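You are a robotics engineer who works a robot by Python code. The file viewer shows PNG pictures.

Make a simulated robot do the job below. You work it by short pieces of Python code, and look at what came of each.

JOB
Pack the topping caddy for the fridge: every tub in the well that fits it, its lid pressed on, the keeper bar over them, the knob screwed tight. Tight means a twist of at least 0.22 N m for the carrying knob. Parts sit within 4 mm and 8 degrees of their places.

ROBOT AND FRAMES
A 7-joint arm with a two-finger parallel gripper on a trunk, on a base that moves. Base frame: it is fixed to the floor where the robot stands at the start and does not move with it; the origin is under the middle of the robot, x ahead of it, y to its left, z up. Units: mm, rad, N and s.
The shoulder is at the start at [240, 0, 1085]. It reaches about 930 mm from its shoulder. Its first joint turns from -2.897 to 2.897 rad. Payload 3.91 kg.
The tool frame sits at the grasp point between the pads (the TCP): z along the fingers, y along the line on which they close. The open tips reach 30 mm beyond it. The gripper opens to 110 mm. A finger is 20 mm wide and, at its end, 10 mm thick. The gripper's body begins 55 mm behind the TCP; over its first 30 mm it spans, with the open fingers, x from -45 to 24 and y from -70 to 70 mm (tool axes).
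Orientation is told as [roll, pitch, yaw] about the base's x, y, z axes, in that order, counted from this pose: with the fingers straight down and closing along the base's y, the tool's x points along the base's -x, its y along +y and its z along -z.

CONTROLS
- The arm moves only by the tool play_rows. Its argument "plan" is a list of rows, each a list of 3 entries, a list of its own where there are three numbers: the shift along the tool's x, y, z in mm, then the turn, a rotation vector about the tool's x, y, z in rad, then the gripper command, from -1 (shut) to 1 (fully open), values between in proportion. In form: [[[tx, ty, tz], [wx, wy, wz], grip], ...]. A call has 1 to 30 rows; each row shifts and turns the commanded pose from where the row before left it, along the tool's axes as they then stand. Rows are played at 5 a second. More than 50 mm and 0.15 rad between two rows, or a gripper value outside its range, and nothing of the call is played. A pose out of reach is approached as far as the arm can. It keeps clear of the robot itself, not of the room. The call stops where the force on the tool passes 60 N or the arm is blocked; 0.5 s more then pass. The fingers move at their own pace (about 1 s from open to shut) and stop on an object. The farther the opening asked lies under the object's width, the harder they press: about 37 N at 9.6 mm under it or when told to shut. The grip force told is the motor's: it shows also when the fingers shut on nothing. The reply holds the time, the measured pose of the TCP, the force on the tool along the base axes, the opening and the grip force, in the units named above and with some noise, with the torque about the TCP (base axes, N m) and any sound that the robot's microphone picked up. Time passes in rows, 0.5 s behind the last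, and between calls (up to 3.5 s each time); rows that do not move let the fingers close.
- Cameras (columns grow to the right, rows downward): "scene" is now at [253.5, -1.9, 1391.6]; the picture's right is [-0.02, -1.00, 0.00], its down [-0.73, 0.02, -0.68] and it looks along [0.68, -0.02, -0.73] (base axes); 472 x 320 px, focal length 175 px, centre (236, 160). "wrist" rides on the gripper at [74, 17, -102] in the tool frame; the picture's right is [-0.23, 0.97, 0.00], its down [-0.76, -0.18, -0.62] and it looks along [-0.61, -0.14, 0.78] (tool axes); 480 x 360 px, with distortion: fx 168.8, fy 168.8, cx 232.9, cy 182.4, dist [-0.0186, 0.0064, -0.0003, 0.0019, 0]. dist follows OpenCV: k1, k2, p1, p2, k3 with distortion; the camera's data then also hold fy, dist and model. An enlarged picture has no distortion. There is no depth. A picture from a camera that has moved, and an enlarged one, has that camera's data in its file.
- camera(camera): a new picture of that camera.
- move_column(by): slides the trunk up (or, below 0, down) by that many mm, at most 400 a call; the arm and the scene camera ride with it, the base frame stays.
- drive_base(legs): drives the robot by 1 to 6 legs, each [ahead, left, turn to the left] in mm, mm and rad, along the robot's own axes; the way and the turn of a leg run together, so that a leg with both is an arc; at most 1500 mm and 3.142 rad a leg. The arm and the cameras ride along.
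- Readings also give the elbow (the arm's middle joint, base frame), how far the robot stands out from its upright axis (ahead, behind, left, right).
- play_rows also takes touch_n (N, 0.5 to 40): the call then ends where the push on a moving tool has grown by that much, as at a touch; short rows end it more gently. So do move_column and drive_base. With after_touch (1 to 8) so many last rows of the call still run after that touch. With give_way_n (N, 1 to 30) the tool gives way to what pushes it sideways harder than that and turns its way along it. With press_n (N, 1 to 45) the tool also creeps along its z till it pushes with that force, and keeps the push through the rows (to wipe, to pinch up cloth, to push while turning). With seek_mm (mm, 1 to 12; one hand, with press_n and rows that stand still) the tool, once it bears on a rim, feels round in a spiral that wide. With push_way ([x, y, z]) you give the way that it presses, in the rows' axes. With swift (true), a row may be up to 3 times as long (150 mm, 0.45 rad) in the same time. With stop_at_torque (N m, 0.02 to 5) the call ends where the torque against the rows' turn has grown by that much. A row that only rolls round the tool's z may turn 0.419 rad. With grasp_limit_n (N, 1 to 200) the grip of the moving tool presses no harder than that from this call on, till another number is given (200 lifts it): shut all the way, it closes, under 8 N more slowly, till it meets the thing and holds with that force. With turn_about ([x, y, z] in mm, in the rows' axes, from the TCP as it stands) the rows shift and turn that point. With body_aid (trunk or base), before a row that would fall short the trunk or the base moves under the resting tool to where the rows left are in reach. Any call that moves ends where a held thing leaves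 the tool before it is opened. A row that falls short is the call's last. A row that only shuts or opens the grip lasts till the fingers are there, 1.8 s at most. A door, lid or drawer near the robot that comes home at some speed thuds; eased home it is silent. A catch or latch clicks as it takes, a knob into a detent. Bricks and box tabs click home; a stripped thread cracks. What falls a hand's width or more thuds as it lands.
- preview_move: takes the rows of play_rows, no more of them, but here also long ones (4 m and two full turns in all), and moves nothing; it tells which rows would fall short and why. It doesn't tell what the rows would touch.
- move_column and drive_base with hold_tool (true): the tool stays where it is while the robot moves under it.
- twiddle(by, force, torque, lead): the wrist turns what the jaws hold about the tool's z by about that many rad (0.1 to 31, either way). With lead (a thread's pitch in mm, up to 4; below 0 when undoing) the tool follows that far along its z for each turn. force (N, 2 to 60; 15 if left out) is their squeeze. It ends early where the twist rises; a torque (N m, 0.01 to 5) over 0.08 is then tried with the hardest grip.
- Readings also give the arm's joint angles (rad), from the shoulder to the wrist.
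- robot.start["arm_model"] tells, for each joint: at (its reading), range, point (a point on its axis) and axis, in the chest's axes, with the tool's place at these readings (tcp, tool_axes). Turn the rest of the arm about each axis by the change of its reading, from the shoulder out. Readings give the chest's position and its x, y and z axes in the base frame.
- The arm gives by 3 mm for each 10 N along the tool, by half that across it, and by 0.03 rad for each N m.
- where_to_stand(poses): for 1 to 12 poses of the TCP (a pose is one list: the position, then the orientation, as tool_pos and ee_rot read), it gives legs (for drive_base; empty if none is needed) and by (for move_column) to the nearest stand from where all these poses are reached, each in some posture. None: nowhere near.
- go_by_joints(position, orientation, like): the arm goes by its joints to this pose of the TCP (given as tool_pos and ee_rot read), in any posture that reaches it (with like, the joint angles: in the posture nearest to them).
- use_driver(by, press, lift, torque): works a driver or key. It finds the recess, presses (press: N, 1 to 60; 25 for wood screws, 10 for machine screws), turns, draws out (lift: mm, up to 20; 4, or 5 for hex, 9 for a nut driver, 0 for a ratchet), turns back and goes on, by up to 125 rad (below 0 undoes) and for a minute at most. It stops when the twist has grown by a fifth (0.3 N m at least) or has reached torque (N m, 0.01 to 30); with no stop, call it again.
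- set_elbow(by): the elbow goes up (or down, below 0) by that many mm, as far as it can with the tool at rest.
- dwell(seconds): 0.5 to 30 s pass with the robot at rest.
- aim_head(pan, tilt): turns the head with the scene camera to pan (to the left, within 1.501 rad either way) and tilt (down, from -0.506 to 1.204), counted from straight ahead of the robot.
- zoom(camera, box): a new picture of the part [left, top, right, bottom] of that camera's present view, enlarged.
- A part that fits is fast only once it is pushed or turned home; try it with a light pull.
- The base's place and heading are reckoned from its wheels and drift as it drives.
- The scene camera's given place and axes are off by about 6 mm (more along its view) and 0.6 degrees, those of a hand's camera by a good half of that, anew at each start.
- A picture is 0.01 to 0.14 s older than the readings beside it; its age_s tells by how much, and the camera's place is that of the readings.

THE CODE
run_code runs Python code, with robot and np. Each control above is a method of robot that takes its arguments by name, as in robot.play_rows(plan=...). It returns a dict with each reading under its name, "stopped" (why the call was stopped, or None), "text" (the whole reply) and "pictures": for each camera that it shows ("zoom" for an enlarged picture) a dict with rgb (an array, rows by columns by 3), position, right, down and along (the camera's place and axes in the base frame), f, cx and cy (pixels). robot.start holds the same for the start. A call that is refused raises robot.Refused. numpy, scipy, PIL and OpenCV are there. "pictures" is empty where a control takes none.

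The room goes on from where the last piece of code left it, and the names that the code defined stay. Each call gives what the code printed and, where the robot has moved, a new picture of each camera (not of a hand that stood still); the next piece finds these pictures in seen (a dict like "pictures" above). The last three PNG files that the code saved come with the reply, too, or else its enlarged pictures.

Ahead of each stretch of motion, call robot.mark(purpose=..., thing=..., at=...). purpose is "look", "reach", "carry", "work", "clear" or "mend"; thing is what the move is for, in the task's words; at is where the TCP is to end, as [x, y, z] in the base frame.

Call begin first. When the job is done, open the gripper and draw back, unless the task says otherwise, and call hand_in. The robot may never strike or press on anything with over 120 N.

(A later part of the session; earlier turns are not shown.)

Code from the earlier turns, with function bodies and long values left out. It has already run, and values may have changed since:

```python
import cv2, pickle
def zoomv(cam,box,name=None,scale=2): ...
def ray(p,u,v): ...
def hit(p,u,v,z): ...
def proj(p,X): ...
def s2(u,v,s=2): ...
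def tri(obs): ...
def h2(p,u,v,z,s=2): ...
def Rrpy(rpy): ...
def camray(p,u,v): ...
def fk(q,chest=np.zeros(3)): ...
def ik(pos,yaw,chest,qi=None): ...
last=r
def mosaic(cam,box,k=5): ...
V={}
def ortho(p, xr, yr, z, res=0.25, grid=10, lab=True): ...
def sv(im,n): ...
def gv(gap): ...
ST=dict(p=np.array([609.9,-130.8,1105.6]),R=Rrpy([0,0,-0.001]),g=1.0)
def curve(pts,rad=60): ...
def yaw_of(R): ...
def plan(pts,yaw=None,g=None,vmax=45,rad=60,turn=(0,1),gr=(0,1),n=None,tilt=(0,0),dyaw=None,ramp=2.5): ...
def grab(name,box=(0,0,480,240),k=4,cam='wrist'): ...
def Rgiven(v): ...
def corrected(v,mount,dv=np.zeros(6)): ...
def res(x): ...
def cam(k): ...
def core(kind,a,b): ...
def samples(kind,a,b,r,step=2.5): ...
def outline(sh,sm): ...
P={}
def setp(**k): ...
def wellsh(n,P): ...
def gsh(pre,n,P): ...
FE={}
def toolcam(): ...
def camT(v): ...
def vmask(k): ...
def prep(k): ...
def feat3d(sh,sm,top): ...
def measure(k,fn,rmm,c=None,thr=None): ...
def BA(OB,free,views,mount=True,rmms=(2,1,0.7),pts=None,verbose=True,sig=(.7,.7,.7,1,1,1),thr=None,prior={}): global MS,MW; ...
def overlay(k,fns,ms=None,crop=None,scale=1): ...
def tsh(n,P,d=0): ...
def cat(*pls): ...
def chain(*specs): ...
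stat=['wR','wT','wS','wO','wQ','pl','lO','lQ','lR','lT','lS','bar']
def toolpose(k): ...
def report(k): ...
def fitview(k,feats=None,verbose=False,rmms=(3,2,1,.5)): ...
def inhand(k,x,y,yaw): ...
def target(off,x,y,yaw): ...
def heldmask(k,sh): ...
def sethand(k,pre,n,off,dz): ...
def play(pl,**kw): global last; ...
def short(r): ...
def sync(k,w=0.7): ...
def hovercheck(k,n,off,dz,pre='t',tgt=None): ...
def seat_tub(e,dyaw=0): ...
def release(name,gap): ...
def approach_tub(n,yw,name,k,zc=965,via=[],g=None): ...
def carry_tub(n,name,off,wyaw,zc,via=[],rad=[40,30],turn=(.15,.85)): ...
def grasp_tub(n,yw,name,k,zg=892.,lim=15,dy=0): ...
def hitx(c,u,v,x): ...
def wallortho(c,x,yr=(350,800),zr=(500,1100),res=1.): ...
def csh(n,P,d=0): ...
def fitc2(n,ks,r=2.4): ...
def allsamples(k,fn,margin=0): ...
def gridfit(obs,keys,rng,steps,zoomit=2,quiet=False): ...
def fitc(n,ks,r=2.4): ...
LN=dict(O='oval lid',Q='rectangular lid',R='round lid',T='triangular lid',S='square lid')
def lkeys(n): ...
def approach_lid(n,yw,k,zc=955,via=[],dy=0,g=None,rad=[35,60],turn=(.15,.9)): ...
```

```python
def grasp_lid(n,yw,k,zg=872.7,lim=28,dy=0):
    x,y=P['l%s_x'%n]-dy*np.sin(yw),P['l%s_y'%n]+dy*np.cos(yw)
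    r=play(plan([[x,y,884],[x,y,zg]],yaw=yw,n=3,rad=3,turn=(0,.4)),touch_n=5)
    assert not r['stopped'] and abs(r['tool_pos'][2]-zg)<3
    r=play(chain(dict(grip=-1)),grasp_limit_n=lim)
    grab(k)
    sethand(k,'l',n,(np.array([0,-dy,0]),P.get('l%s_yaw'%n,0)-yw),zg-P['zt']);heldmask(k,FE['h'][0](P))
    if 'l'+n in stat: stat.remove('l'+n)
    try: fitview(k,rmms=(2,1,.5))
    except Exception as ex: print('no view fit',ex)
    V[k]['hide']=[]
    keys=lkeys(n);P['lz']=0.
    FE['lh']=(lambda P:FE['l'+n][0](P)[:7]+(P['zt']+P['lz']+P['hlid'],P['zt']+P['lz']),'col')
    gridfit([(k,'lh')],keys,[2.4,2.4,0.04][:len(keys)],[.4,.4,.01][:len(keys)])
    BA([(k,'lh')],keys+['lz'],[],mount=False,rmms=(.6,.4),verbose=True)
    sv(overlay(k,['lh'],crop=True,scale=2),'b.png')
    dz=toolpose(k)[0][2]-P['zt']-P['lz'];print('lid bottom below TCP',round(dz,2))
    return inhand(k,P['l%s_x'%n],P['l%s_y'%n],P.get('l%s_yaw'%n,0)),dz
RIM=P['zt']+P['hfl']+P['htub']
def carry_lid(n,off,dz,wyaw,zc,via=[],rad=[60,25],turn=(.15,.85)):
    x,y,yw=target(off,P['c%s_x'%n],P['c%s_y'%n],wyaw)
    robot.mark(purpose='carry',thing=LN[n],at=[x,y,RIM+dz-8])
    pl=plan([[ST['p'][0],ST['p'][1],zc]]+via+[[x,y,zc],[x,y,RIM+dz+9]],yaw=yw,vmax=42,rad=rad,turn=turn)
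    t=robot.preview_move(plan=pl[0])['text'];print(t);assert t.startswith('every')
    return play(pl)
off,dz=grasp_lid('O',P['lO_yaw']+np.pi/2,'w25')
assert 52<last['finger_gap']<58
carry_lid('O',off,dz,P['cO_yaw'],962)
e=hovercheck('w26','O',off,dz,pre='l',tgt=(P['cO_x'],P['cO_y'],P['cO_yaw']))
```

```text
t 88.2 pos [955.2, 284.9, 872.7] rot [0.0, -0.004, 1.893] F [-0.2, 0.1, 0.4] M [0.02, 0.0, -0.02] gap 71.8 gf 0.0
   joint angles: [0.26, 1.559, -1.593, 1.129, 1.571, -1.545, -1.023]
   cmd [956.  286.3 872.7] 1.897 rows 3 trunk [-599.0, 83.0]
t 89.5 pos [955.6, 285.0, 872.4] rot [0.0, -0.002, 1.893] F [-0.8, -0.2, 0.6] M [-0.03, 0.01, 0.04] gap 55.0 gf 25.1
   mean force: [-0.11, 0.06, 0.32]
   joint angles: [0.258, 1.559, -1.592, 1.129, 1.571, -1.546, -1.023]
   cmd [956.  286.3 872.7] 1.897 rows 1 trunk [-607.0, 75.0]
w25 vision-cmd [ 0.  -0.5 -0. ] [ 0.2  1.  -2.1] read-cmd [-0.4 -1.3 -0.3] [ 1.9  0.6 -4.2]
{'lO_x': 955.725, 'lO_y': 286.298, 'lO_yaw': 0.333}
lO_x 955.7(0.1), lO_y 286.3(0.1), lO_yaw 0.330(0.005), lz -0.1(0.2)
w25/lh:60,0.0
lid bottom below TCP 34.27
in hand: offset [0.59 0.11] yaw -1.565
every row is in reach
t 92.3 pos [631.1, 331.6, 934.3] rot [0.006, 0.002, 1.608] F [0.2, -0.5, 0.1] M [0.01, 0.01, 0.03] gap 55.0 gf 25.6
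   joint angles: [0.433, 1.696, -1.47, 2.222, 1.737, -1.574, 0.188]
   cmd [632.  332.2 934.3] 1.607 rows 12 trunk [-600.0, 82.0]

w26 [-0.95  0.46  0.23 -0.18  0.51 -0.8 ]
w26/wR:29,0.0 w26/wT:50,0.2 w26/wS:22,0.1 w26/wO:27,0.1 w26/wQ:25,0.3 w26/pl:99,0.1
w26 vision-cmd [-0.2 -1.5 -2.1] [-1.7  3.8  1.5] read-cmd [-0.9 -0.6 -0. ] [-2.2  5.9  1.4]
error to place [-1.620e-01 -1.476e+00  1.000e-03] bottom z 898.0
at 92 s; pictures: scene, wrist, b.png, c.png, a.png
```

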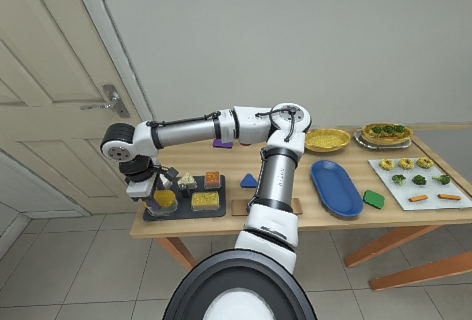

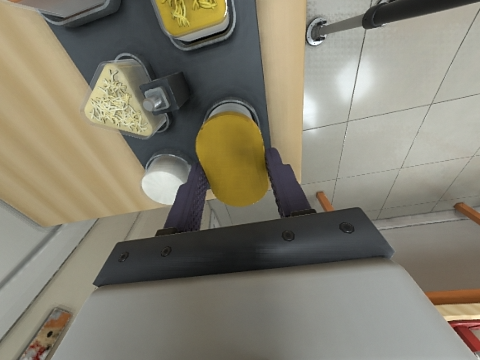

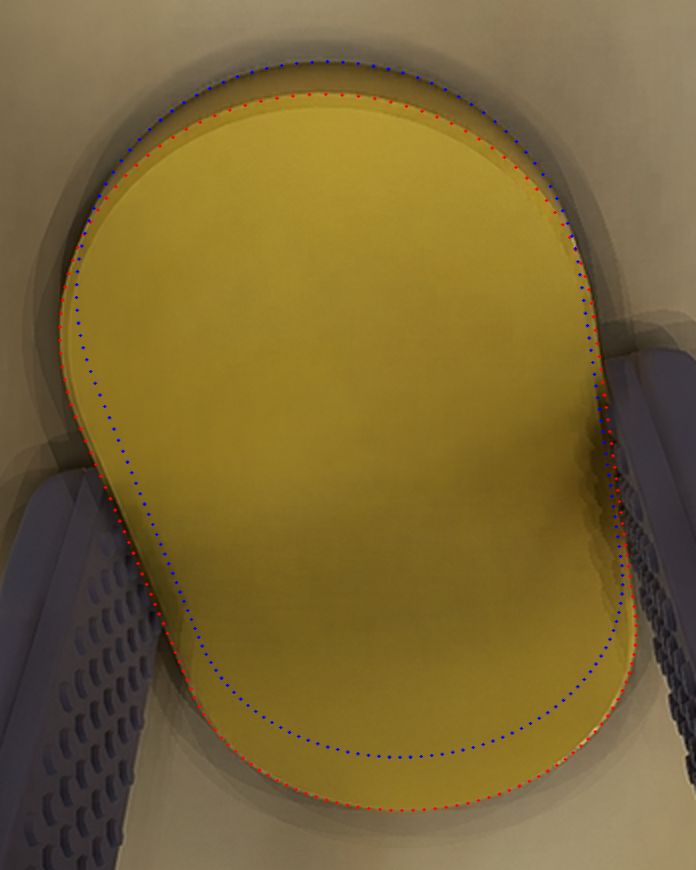

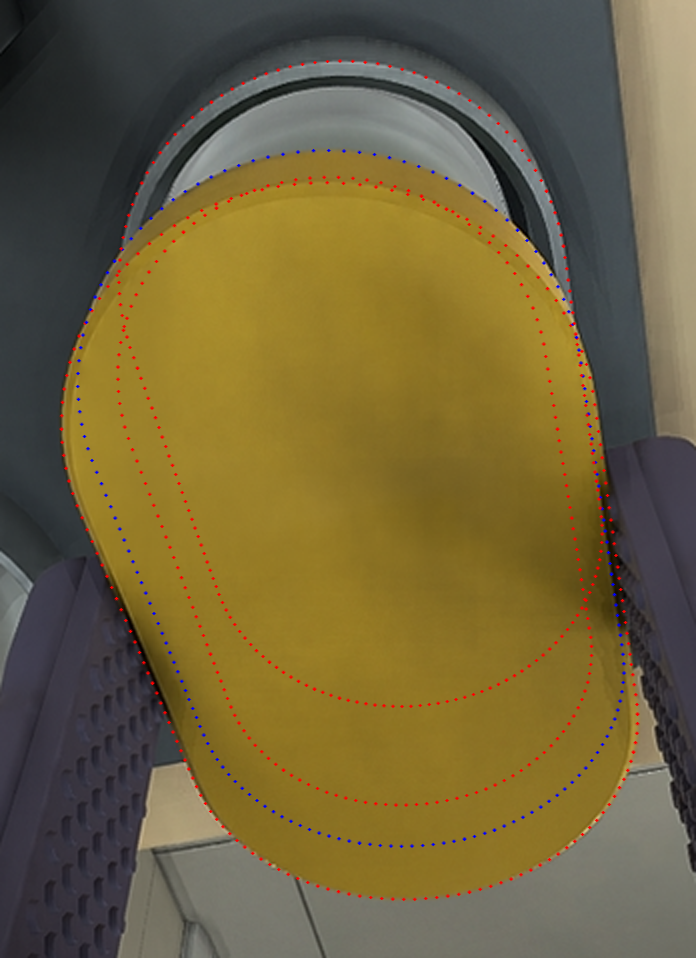

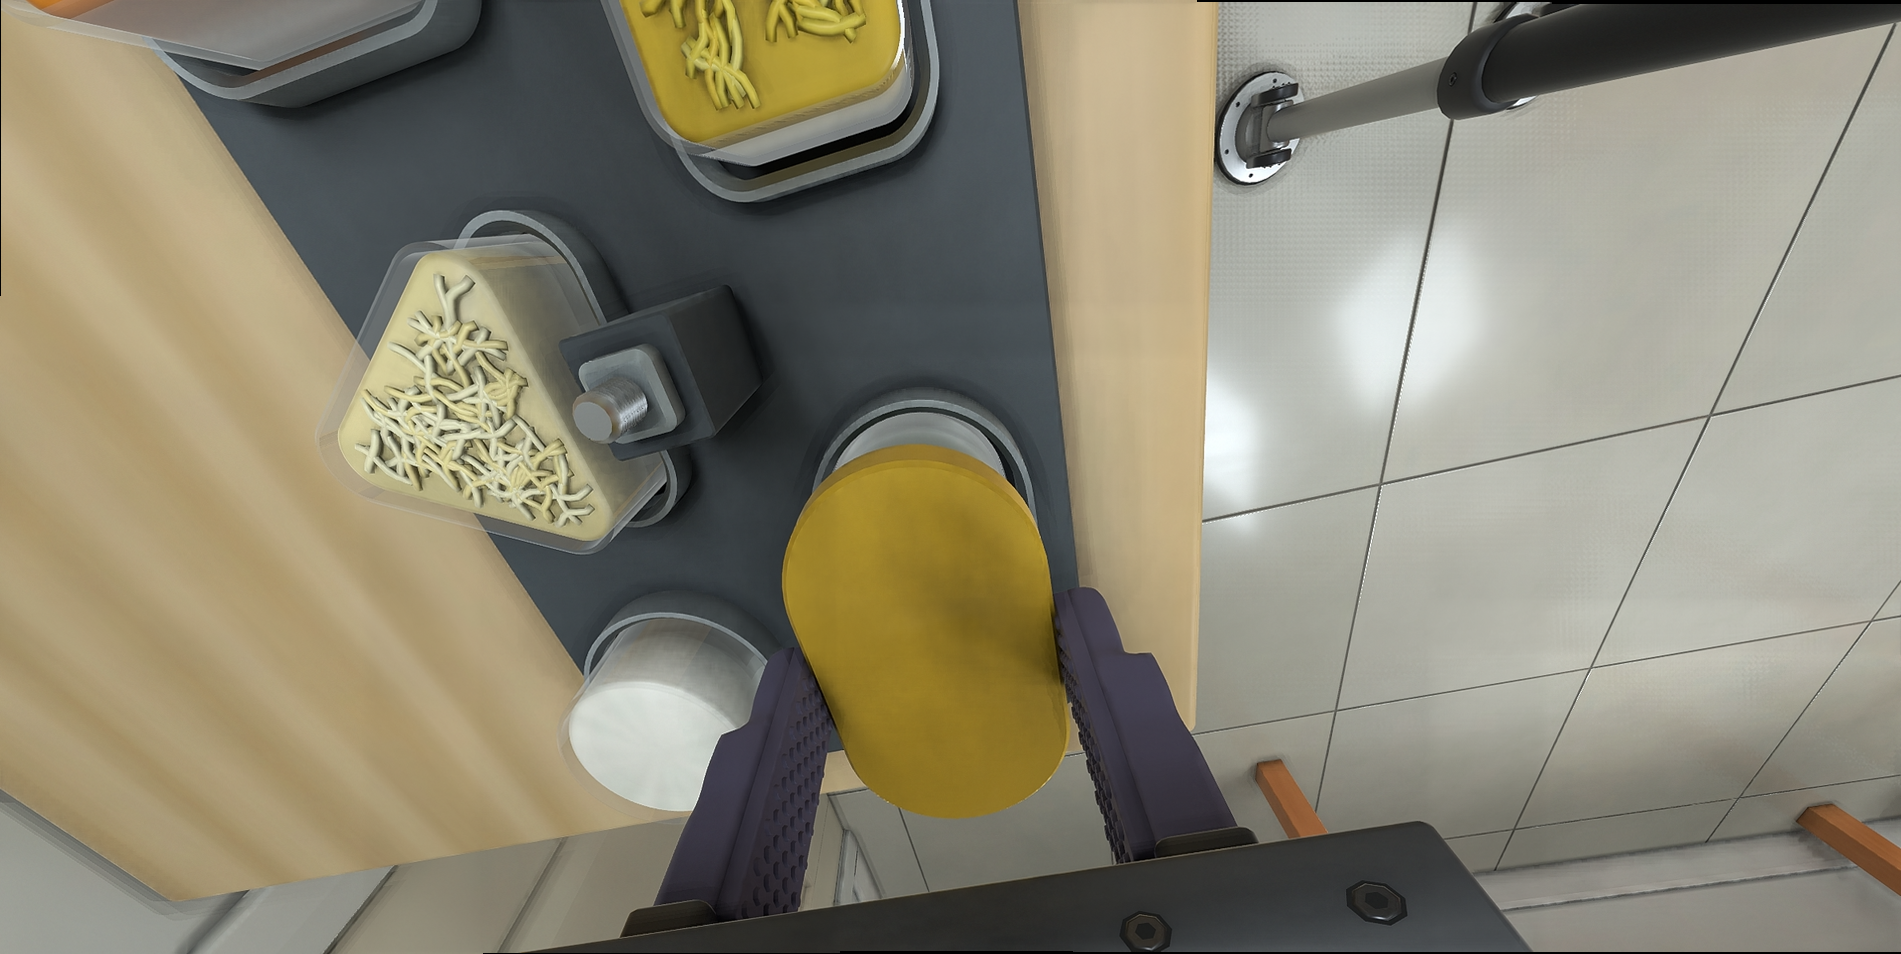

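```python
def lower_lid(n,e,k,dz,tn=6):
    x,y=ST['p'][:2]-e[:2];zb=P['h_z']
    z0=ST['p'][2]
    r=play(plan([[x,y,z0-(zb-RIM)+2.5],[x,y,z0-(zb-RIM)-11]],yaw=yaw_of(ST['R'])-(0 if n=='R' else e[2]),n=5,rad=1.5,turn=(0,.3)),touch_n=tn)
    return lidcheck(n,k,dz)
def lidcheck(n,k,dz):
    grab(k)
    sethand(k,'l',n,off,dz);heldmask(k,FE['h'][0](P))
    fitview(k,rmms=(2,1,.5));sethand(k,'l',n,off,dz);V[k]['hide']=[]
    pre=np.array([P['h_x'],P['h_y'],P['h_z']])
    BA([(k,'h')],['h_x','h_y','h_z']+([] if n=='R' else['h_yaw']),[],mount=False,rmms=(1.5,.8,.4),verbose=False)
    print('slip in hand',(np.array([P['h_x'],P['h_y'],P['h_z']])-pre).round(2),'lid-tub',round(P['h_x']-P['c%s_x'%n],2),round(P['h_y']-P['c%s_y'%n],2),'yaw',round(P['h_yaw']-P['c%s_yaw'%n],3),'bottom below rim',round(RIM-P['h_z'],2),'(by hand %.2f)'%(RIM-pre[2]))
    sv(overlay(k,['h','w'+n],crop=True,scale=2),'c.png')
lower_lid('O',e*0.9,'w27',dz)
```

```text
t 93.7 pos [630.9, 332.1, 917.1] rot [0.004, 0.001, 1.608] F [0.0, -0.9, 5.9] M [-0.02, 0.01, -0.03] gap 55.0 gf 26.0
   joint angles: [0.428, 1.676, -1.504, 2.225, 1.698, -1.559, 0.194]
   cmd [632.1 333.6 916.4] 1.605 rows 5 trunk [-600.0, 82.0]
w27 vision-cmd [-0.3 -1.3  0.8] [-0.7  1.7  2.6] read-cmd [-1.2 -1.5  0.7] [-1.1  4.   2.7]
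slip in hand [-0.04  0.03 -0.02] lid-tub -0.16 0.06 yaw 0.002 bottom below rim 8.1 (by hand 8.08)
at 94 s; pictures: scene, wrist, c.png
```

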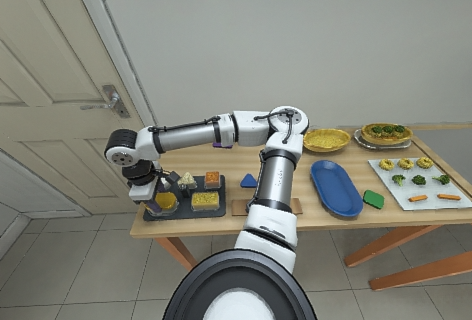

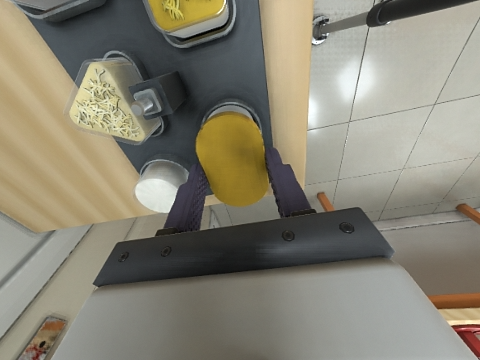

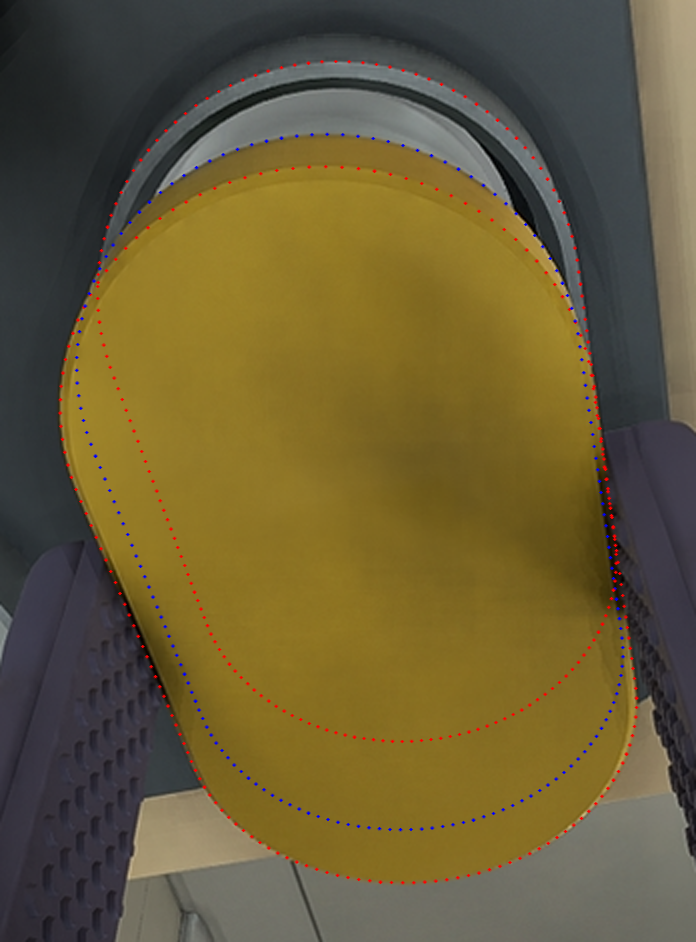

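```python
robot.mark(purpose='work',thing='oval lid',at=[ST['p'][0],ST['p'][1],915])
r=play(chain(dict(grip=-1,n=5)),press_n=25)
print(r['text'])
lidcheck('O','w28',dz)
```

```text
t 94.8 pos [630.7, 332.2, 916.8] rot [-0.003, -0.004, 1.607] F [0.7, -2.3, 24.7] M [-0.11, 0.07, 0.0] gap 55.0 gf 25.7
   mean force: [0.35, -1.55, 20.32]
   joint angles: [0.428, 1.674, -1.506, 2.227, 1.691, -1.559, 0.195]
   heard: snap
   cmd [632.1 333.6 916.4] 1.605 rows 5 trunk [-600.0, 82.0]
time: 94.8
tool_pos: [630.7, 332.2, 916.8]
ee_rot: [-0.003, -0.004, 1.607]
ft_force: [0.7, -2.3, 24.7]
mean force: [0.35, -1.55, 20.32]
ft_torque: [-0.11, 0.07, 0.0]
finger_gap: 55.0
grip_force: 25.7
joint angles: [0.428, 1.674, -1.506, 2.227, 1.691, -1.559, 0.195]
elbow: [678.4, -23.0, 1117.8]
joints allow a turn about the tool's z of: [2.793, -3.142]
trunk travel left (down, up): [-600.0, 82.0]
robot x, y, heading: [96.4, 90.0, -0.005]
stands out: [641.0, 340.0, 340.0, 340.0]
chest position: [238.8, 90.4, 1083.1]
chest axes: [[1.0, 0.0003, 0.0014], [-0.0003, 1.0, 0.0008], [-0.0014, -0.0008, 1.0]]
head pan, tilt: [-0.023, 0.824]
heard: snap
w28 vision-cmd [-0.4 -1.2  0.6] [ 1.4 -3.6  2.3] read-cmd [-1.4 -1.4  0.4] [ 4.1 -2.9  1.7]
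slip in hand [0.14 0.08 0.08] lid-tub -0.12 0.18 yaw 0.001 bottom below rim 8.27 (by hand 8.36)
at 95 s; pictures: scene, wrist, c.png
```

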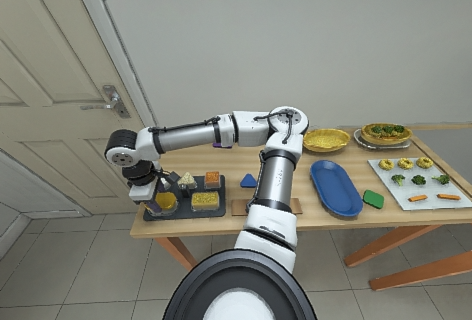

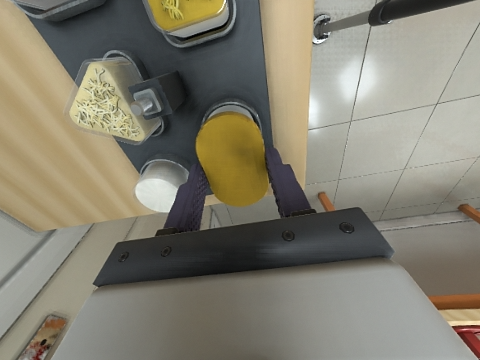

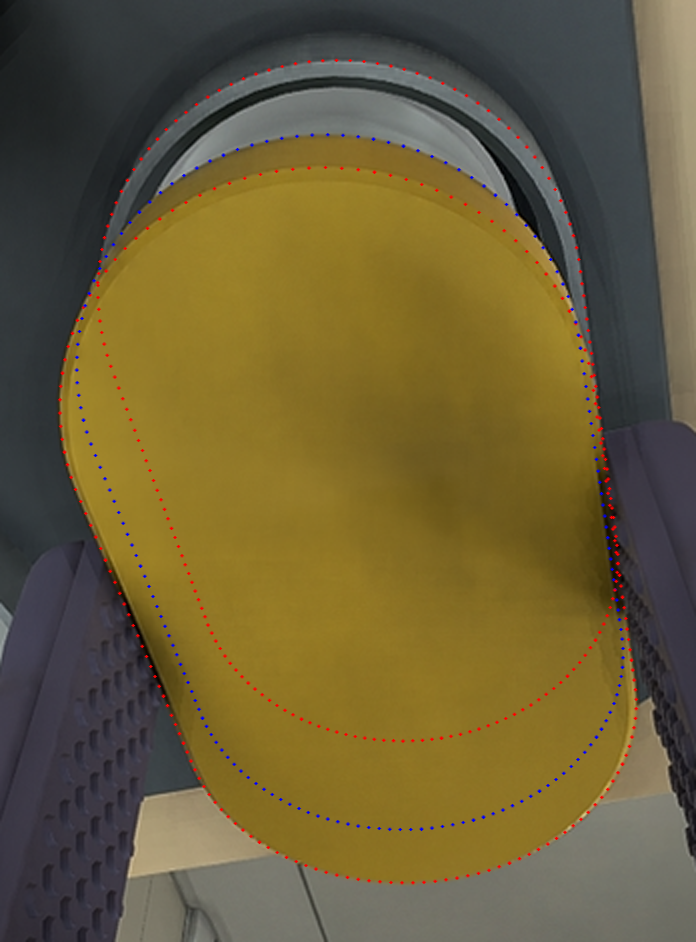

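```python
def release_lid(n,gap):
    robot.mark(purpose='clear',thing=LN[n],at=[ST['p'][0],ST['p'][1],950])
    zr=last['tool_pos'][2]
    r=play(chain(dict(pts=[ST['p']+[0,0,6.]],n=1),dict(grip=gv(gap))))
    ST['p'][2]=r['tool_pos'][2]-0.3
    return r
r=release_lid('O',70)
approach_lid('Q',P['lQ_yaw']+np.pi/2,'w29',zc=965,rad=[30,65])
```

```text
t 95.8 pos [631.8, 332.6, 913.2] rot [-0.003, -0.002, 1.608] F [-0.1, -0.5, 0.0] M [0.03, 0.03, -0.01] gap 70.0 gf 0.0
   joint angles: [0.428, 1.67, -1.511, 2.232, 1.682, -1.555, 0.199]
   cmd [632.1 333.6 922.4] 1.605 rows 2 trunk [-597.0, 85.0]
every row is in reach
t 98.9 pos [943.3, 148.8, 891.0] rot [-0.001, -0.003, 1.417] F [-0.6, 1.0, -1.3] M [0.02, -0.01, -0.02] gap 70.0 gf 0.1
   joint angles: [0.581, 1.602, -1.559, 1.351, 1.599, -1.588, -0.648]
   cmd [944.3 149.7 890. ] 1.421 rows 13 trunk [-597.0, 85.0]

w29 [ 0.6  -0.95 -1.03  0.38  0.07 -1.14]
w29/wR:26,0.2 w29/wT:24,0.0 w29/wS:10,0.1 w29/pl:90,0.3 w29/lQ:75,0.3 w29/lR:46,0.2
w29 vision-cmd [-0.3 -1.8  1.6] [ 1.7 -3.3 -3.9] read-cmd [-1.  -0.9  1. ] [ 2.8 -1.4 -4.1]
at 99 s; pictures: scene, wrist, a.png, b.png
```

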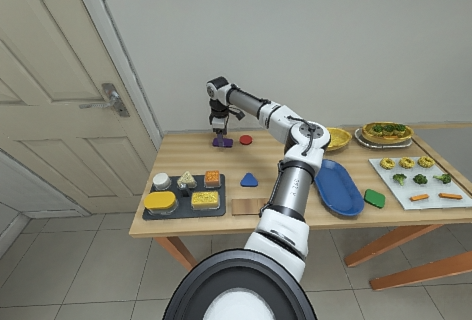

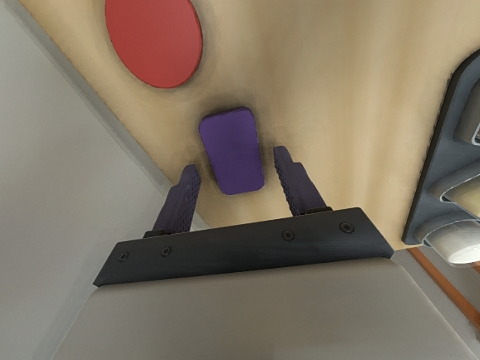

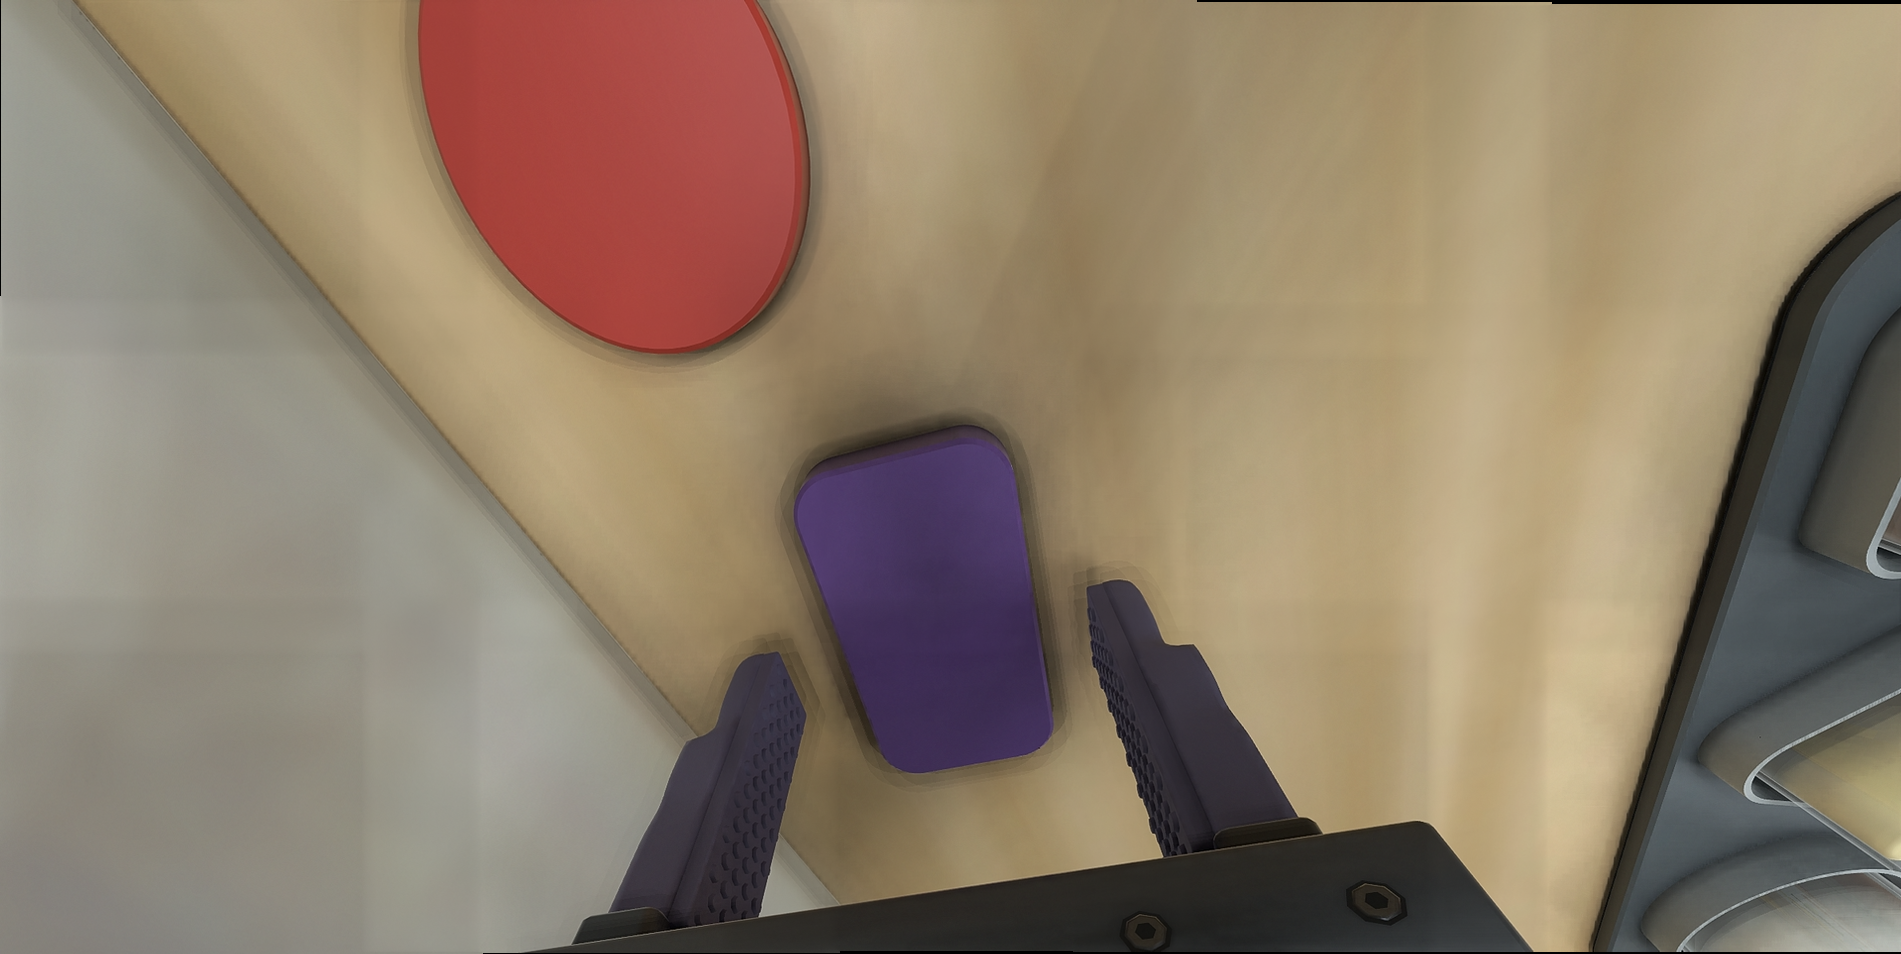

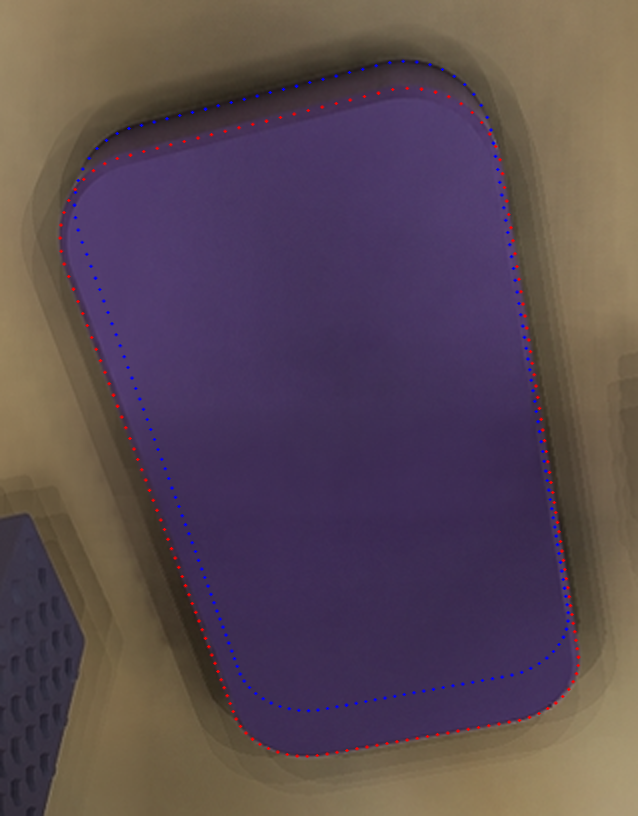

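```python
off,dz=grasp_lid('Q',P['lQ_yaw']+np.pi/2,'w30')
assert 46<last['finger_gap']<52
carry_lid('Q',off,dz,P['cQ_yaw'],958)
e=hovercheck('w31','Q',off,dz,pre='l',tgt=(P['cQ_x'],P['cQ_y'],P['cQ_yaw']))
```

```text
t 100.2 pos [944.2, 148.7, 873.6] rot [-0.001, -0.003, 1.417] F [0.2, -0.3, 0.1] M [-0.02, -0.01, -0.02] gap 70.0 gf 0.0
   joint angles: [0.579, 1.573, -1.573, 1.353, 1.573, -1.567, -0.644]
   cmd [944.3 149.7 872.7] 1.421 rows 3 trunk [-592.0, 91.0]
t 101.6 pos [944.2, 148.6, 873.5] rot [-0.001, -0.003, 1.417] F [0.8, 0.1, -0.3] M [-0.01, 0.0, -0.03] gap 48.9 gf 25.4
   mean force: [0.01, -0.08, 0.03]
   joint angles: [0.579, 1.573, -1.573, 1.353, 1.573, -1.567, -0.644]
   cmd [944.3 149.7 872.7] 1.421 rows 1 trunk [-592.0, 91.0]
w30 vision-cmd [-0.3 -0.7 -0.6] [ 2.1 -3.2 -4. ] read-cmd [-0.1 -1.1  0.8] [ 2.8 -1.4 -4.1]
{'lQ_x': 943.997, 'lQ_y': 149.683, 'lQ_yaw': -0.15}
lQ_x 943.9(0.2), lQ_y 149.3(0.1), lQ_yaw -0.149(0.004), lz 0.4(0.3)
w30/lh:57,0.2
lid bottom below TCP 33.17
in hand: offset [0.3  0.08] yaw -1.5662
every row is in reach
t 104.4 pos [636.7, 192.7, 933.0] rot [0.002, 0.0, 1.604] F [-0.1, 0.9, -0.2] M [-0.02, 0.01, -0.01] gap 48.9 gf 24.7
   joint angles: [0.888, 1.637, -1.426, 2.426, 1.724, -1.616, -0.059]
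   cmd [639.4 192.5 933.2] 1.604 rows 12 trunk [-600.0, 83.0]

w31 [-0.33  0.64 -0.76  0.5   0.3  -1.2 ]
w31/wT:4,0.0 w31/wS:65,0.2 w31/wO:10,0.3 w31/wQ:24,0.3 w31/pl:129,0.3 w31/lT:26,0.8 w31/bar:23,0.4
w31 vision-cmd [-1.4 -0.3 -0.2] [ 0.9  0.8 -1.1] read-cmd [-2.7  0.2 -0.2] [-0.1  2.  -0.4]
error to place [-1.391e+00 -2.740e-01 -1.000e-03] bottom z 899.8
at 104 s; pictures: scene, wrist, b.png, c.png, a.png
```

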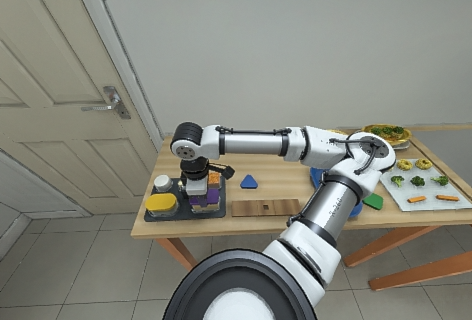

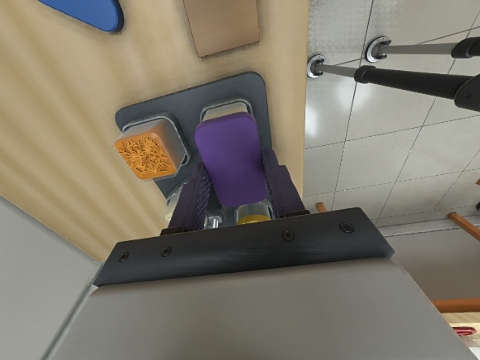

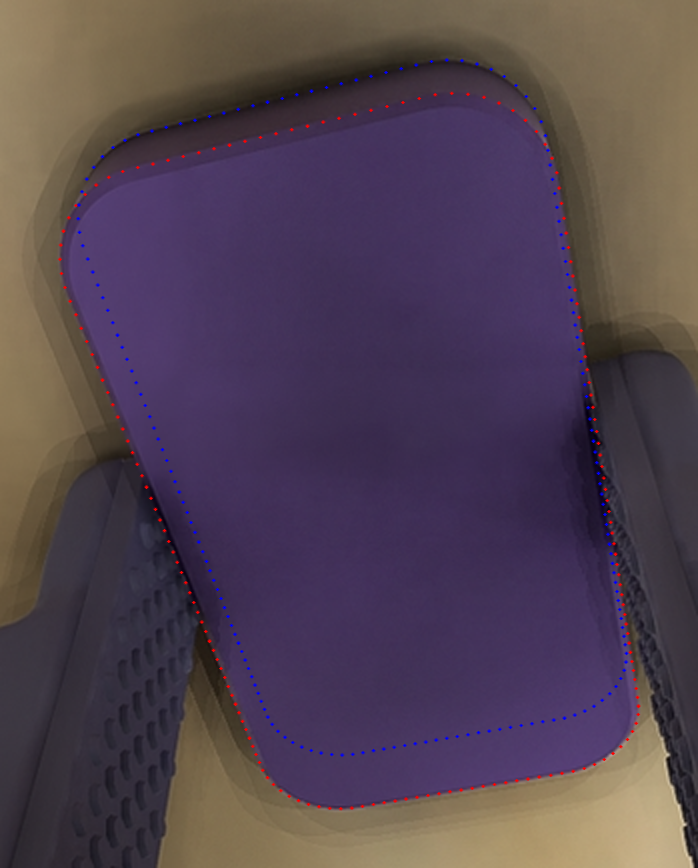

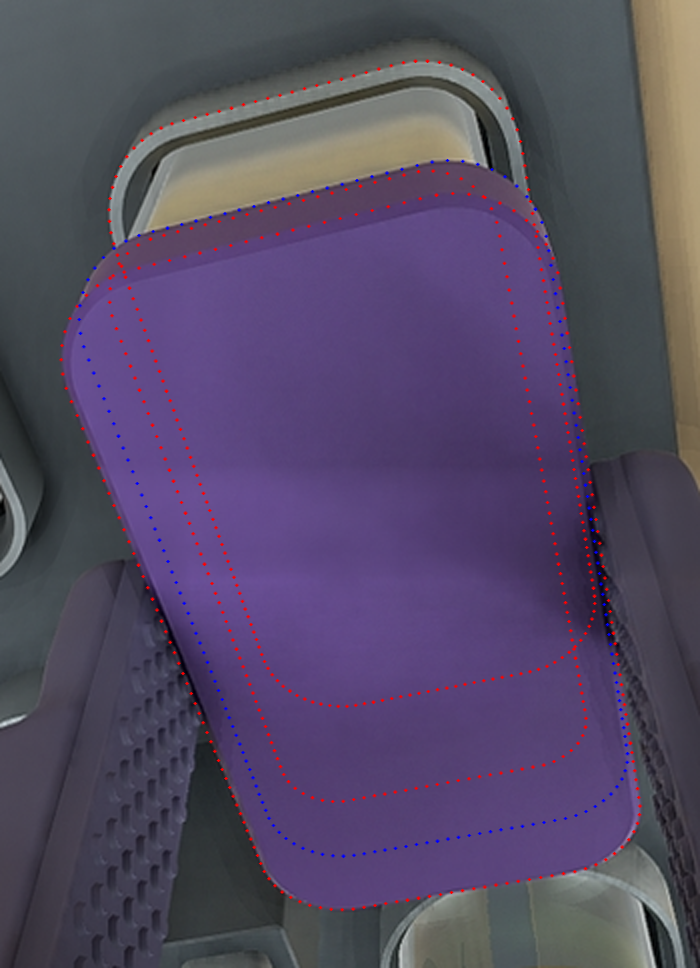

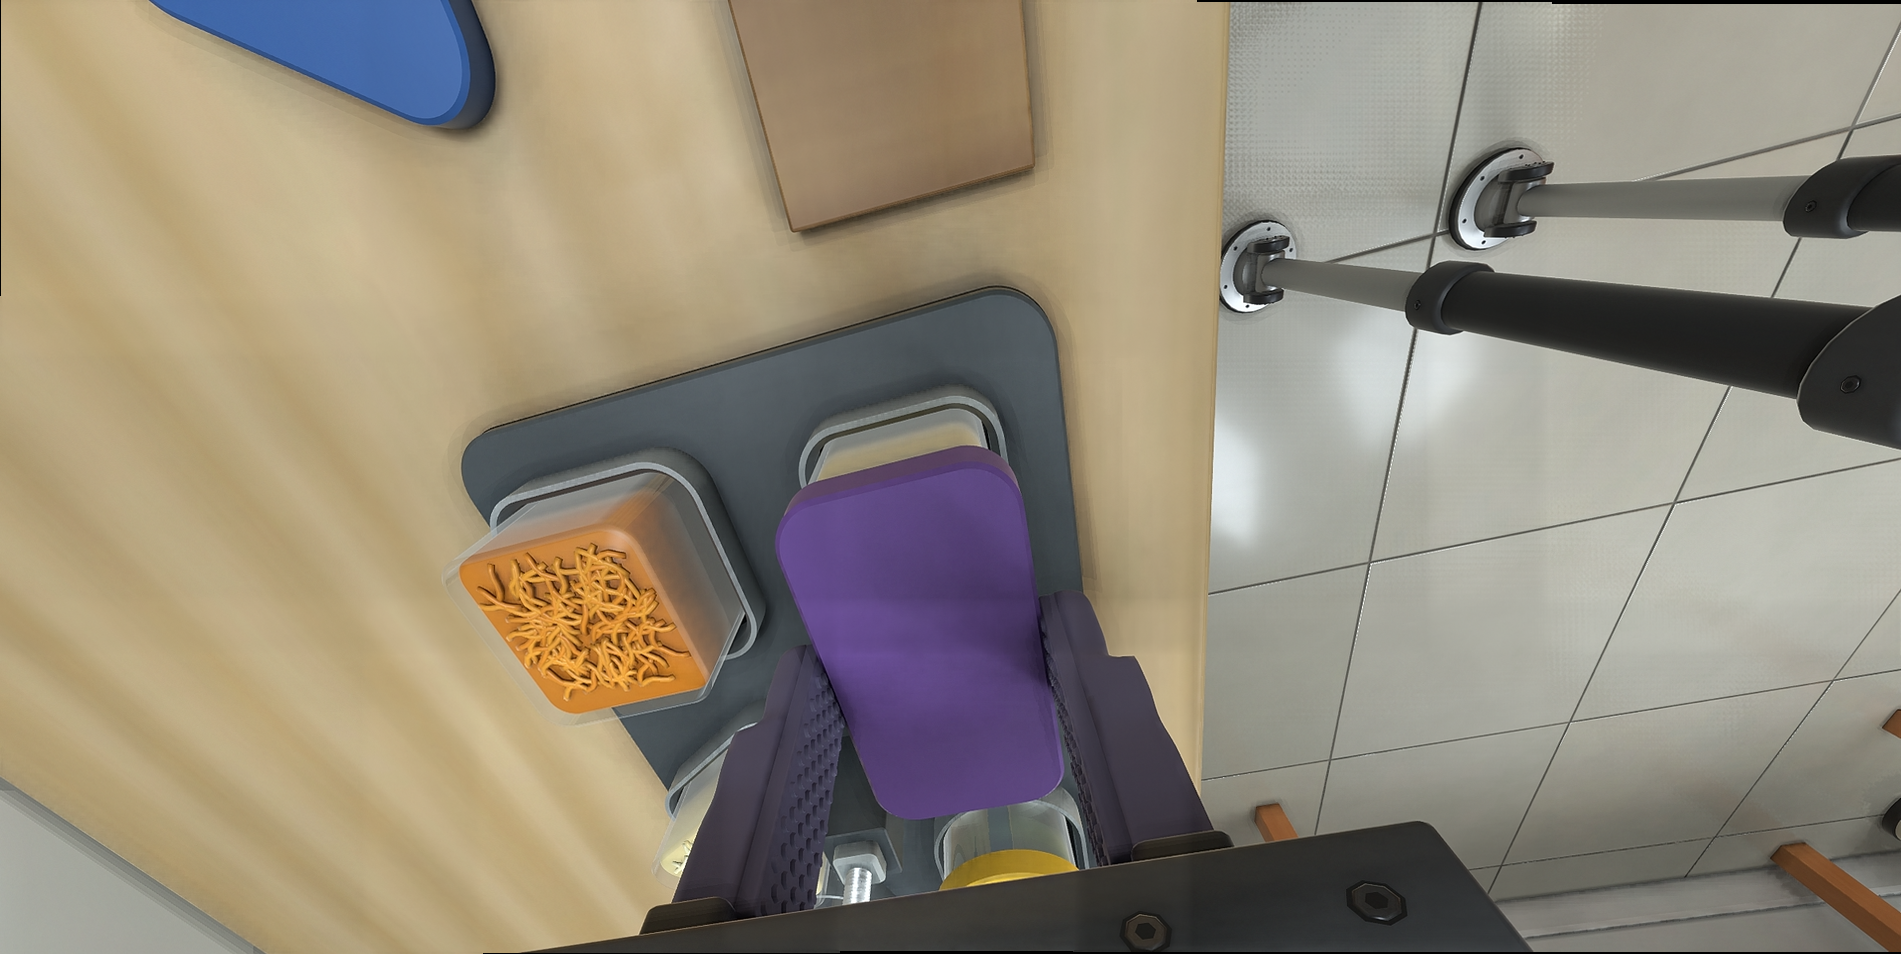

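```python
def press_lid(n):
    robot.mark(purpose='work',thing=LN[n],at=[ST['p'][0],ST['p'][1],ST['p'][2]-1])
    r=play(chain(dict(grip=-1,n=5)),press_n=25)
    return 'snap' in r['text']
def release_lid(n,gap):
    robot.mark(purpose='clear',thing=LN[n],at=[ST['p'][0],ST['p'][1],950])
    r=play(chain(dict(pts=[ST['p']+[0,0,9.]],n=1),dict(grip=gv(gap))))
    ST['p'][2]=r['tool_pos'][2]-0.3
    return r
lower_lid('Q',e*0.95,'w32',dz)
if RIM-P['h_z']>7.2:
    ok=press_lid('Q');print('snap',ok)
    if ok:
        release_lid('Q',76)
        approach_lid('R',np.pi/2+0.03,'w33',zc=958,rad=[30,65])
```

```text
t 106.2 pos [638.6, 193.9, 917.3] rot [0.002, 0.0, 1.606] F [-0.6, -2.5, 2.5] M [0.03, -0.01, 0.0] gap 48.9 gf 25.1
   joint angles: [0.888, 1.644, -1.459, 2.424, 1.705, -1.588, -0.065]
   heard: snap
   stopped in row 5: the force on the tool changed by as much as was asked; the commanded pose now lies on the row's line, as far along as the tool got
   cmd [640.7 192.8 917.3] 1.606 rows 5 trunk [-604.0, 79.0]
w32 vision-cmd [-1.  -0.1 -0.4] [ 1.3 -0.4 -1.8] read-cmd [-2.1  1.1 -0. ] [-0.1  2.   0.5]
slip in hand [-0.12  0.    0.03] lid-tub 0.16 0.2 yaw 0.002 bottom below rim 7.31 (by hand 7.34)
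t 107.4 pos [638.5, 193.9, 917.1] rot [-0.002, -0.002, 1.607] F [-1.0, -1.7, 24.2] M [-0.03, 0.06, 0.02] gap 48.9 gf 24.8
   mean force: [-1.44, -1.3, 19.86]
   joint angles: [0.888, 1.641, -1.463, 2.424, 1.698, -1.588, -0.065]
   cmd [640.7 192.8 917.3] 1.606 rows 5 trunk [-596.0, 86.0]
snap False
at 107 s; pictures: scene, wrist, c.png
```

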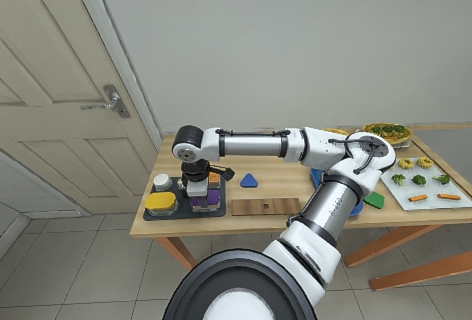

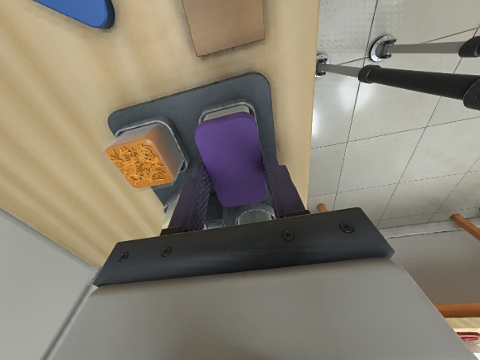

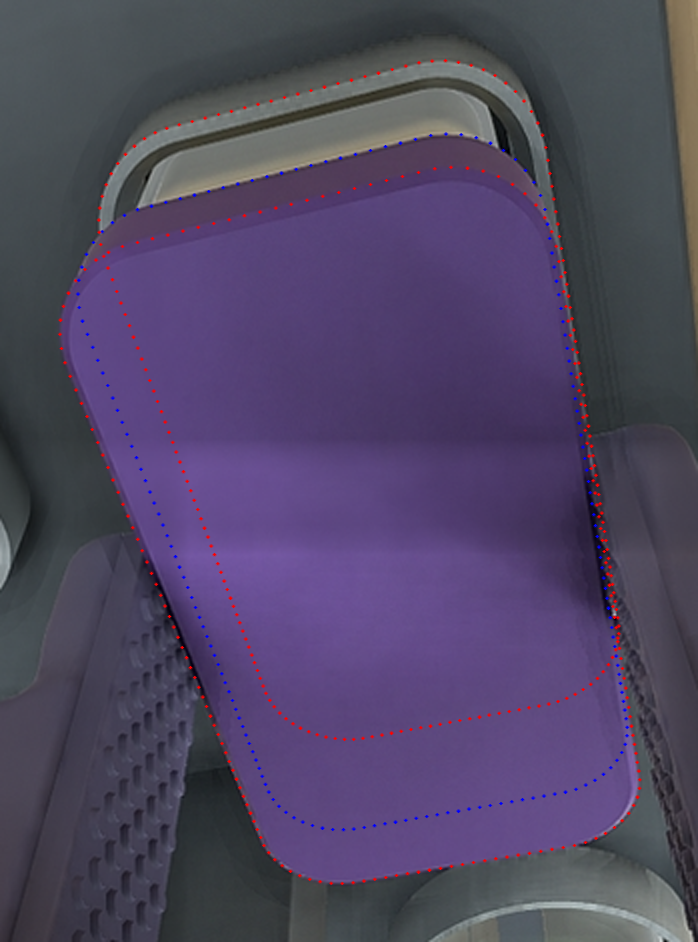

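```python
release_lid('Q',76)
approach_lid('R',np.pi/2+0.03,'w33',zc=958,rad=[30,65])
```

```text
t 108.3 pos [638.7, 193.9, 917.4] rot [-0.002, -0.002, 1.607] F [-0.4, 0.7, 0.0] M [0.0, 0.0, 0.01] gap 76.0 gf 0.1
   joint angles: [0.89, 1.641, -1.457, 2.426, 1.7, -1.59, -0.063]
   cmd [640.7 192.8 926.3] 1.606 rows 2 trunk [-596.0, 86.0]
every row is in reach
t 111.4 pos [957.8, 43.4, 888.6] rot [0.001, -0.002, 1.596] F [-0.2, -0.9, 0.5] M [-0.01, 0.0, 0.0] gap 76.0 gf 0.0
   joint angles: [0.716, 1.569, -1.524, 1.281, 1.559, -1.614, -1.033]
   cmd [958.8  44.3 890. ] 1.601 rows 13 trunk [-596.0, 86.0]

w33 [-0.23  0.14 -0.66 -0.06 -0.81 -0.8 ]
w33/wS:39,0.0 w33/pl:43,0.2 w33/lR:69,0.0 w33/lT:12,0.1
w33 vision-cmd [-0.6 -0.8 -0.7] [ 1.9  0.  -4. ] read-cmd [-1.  -0.9 -1.4] [ 2.   1.1 -4.8]
at 111 s; pictures: scene, wrist, a.png, b.png
```

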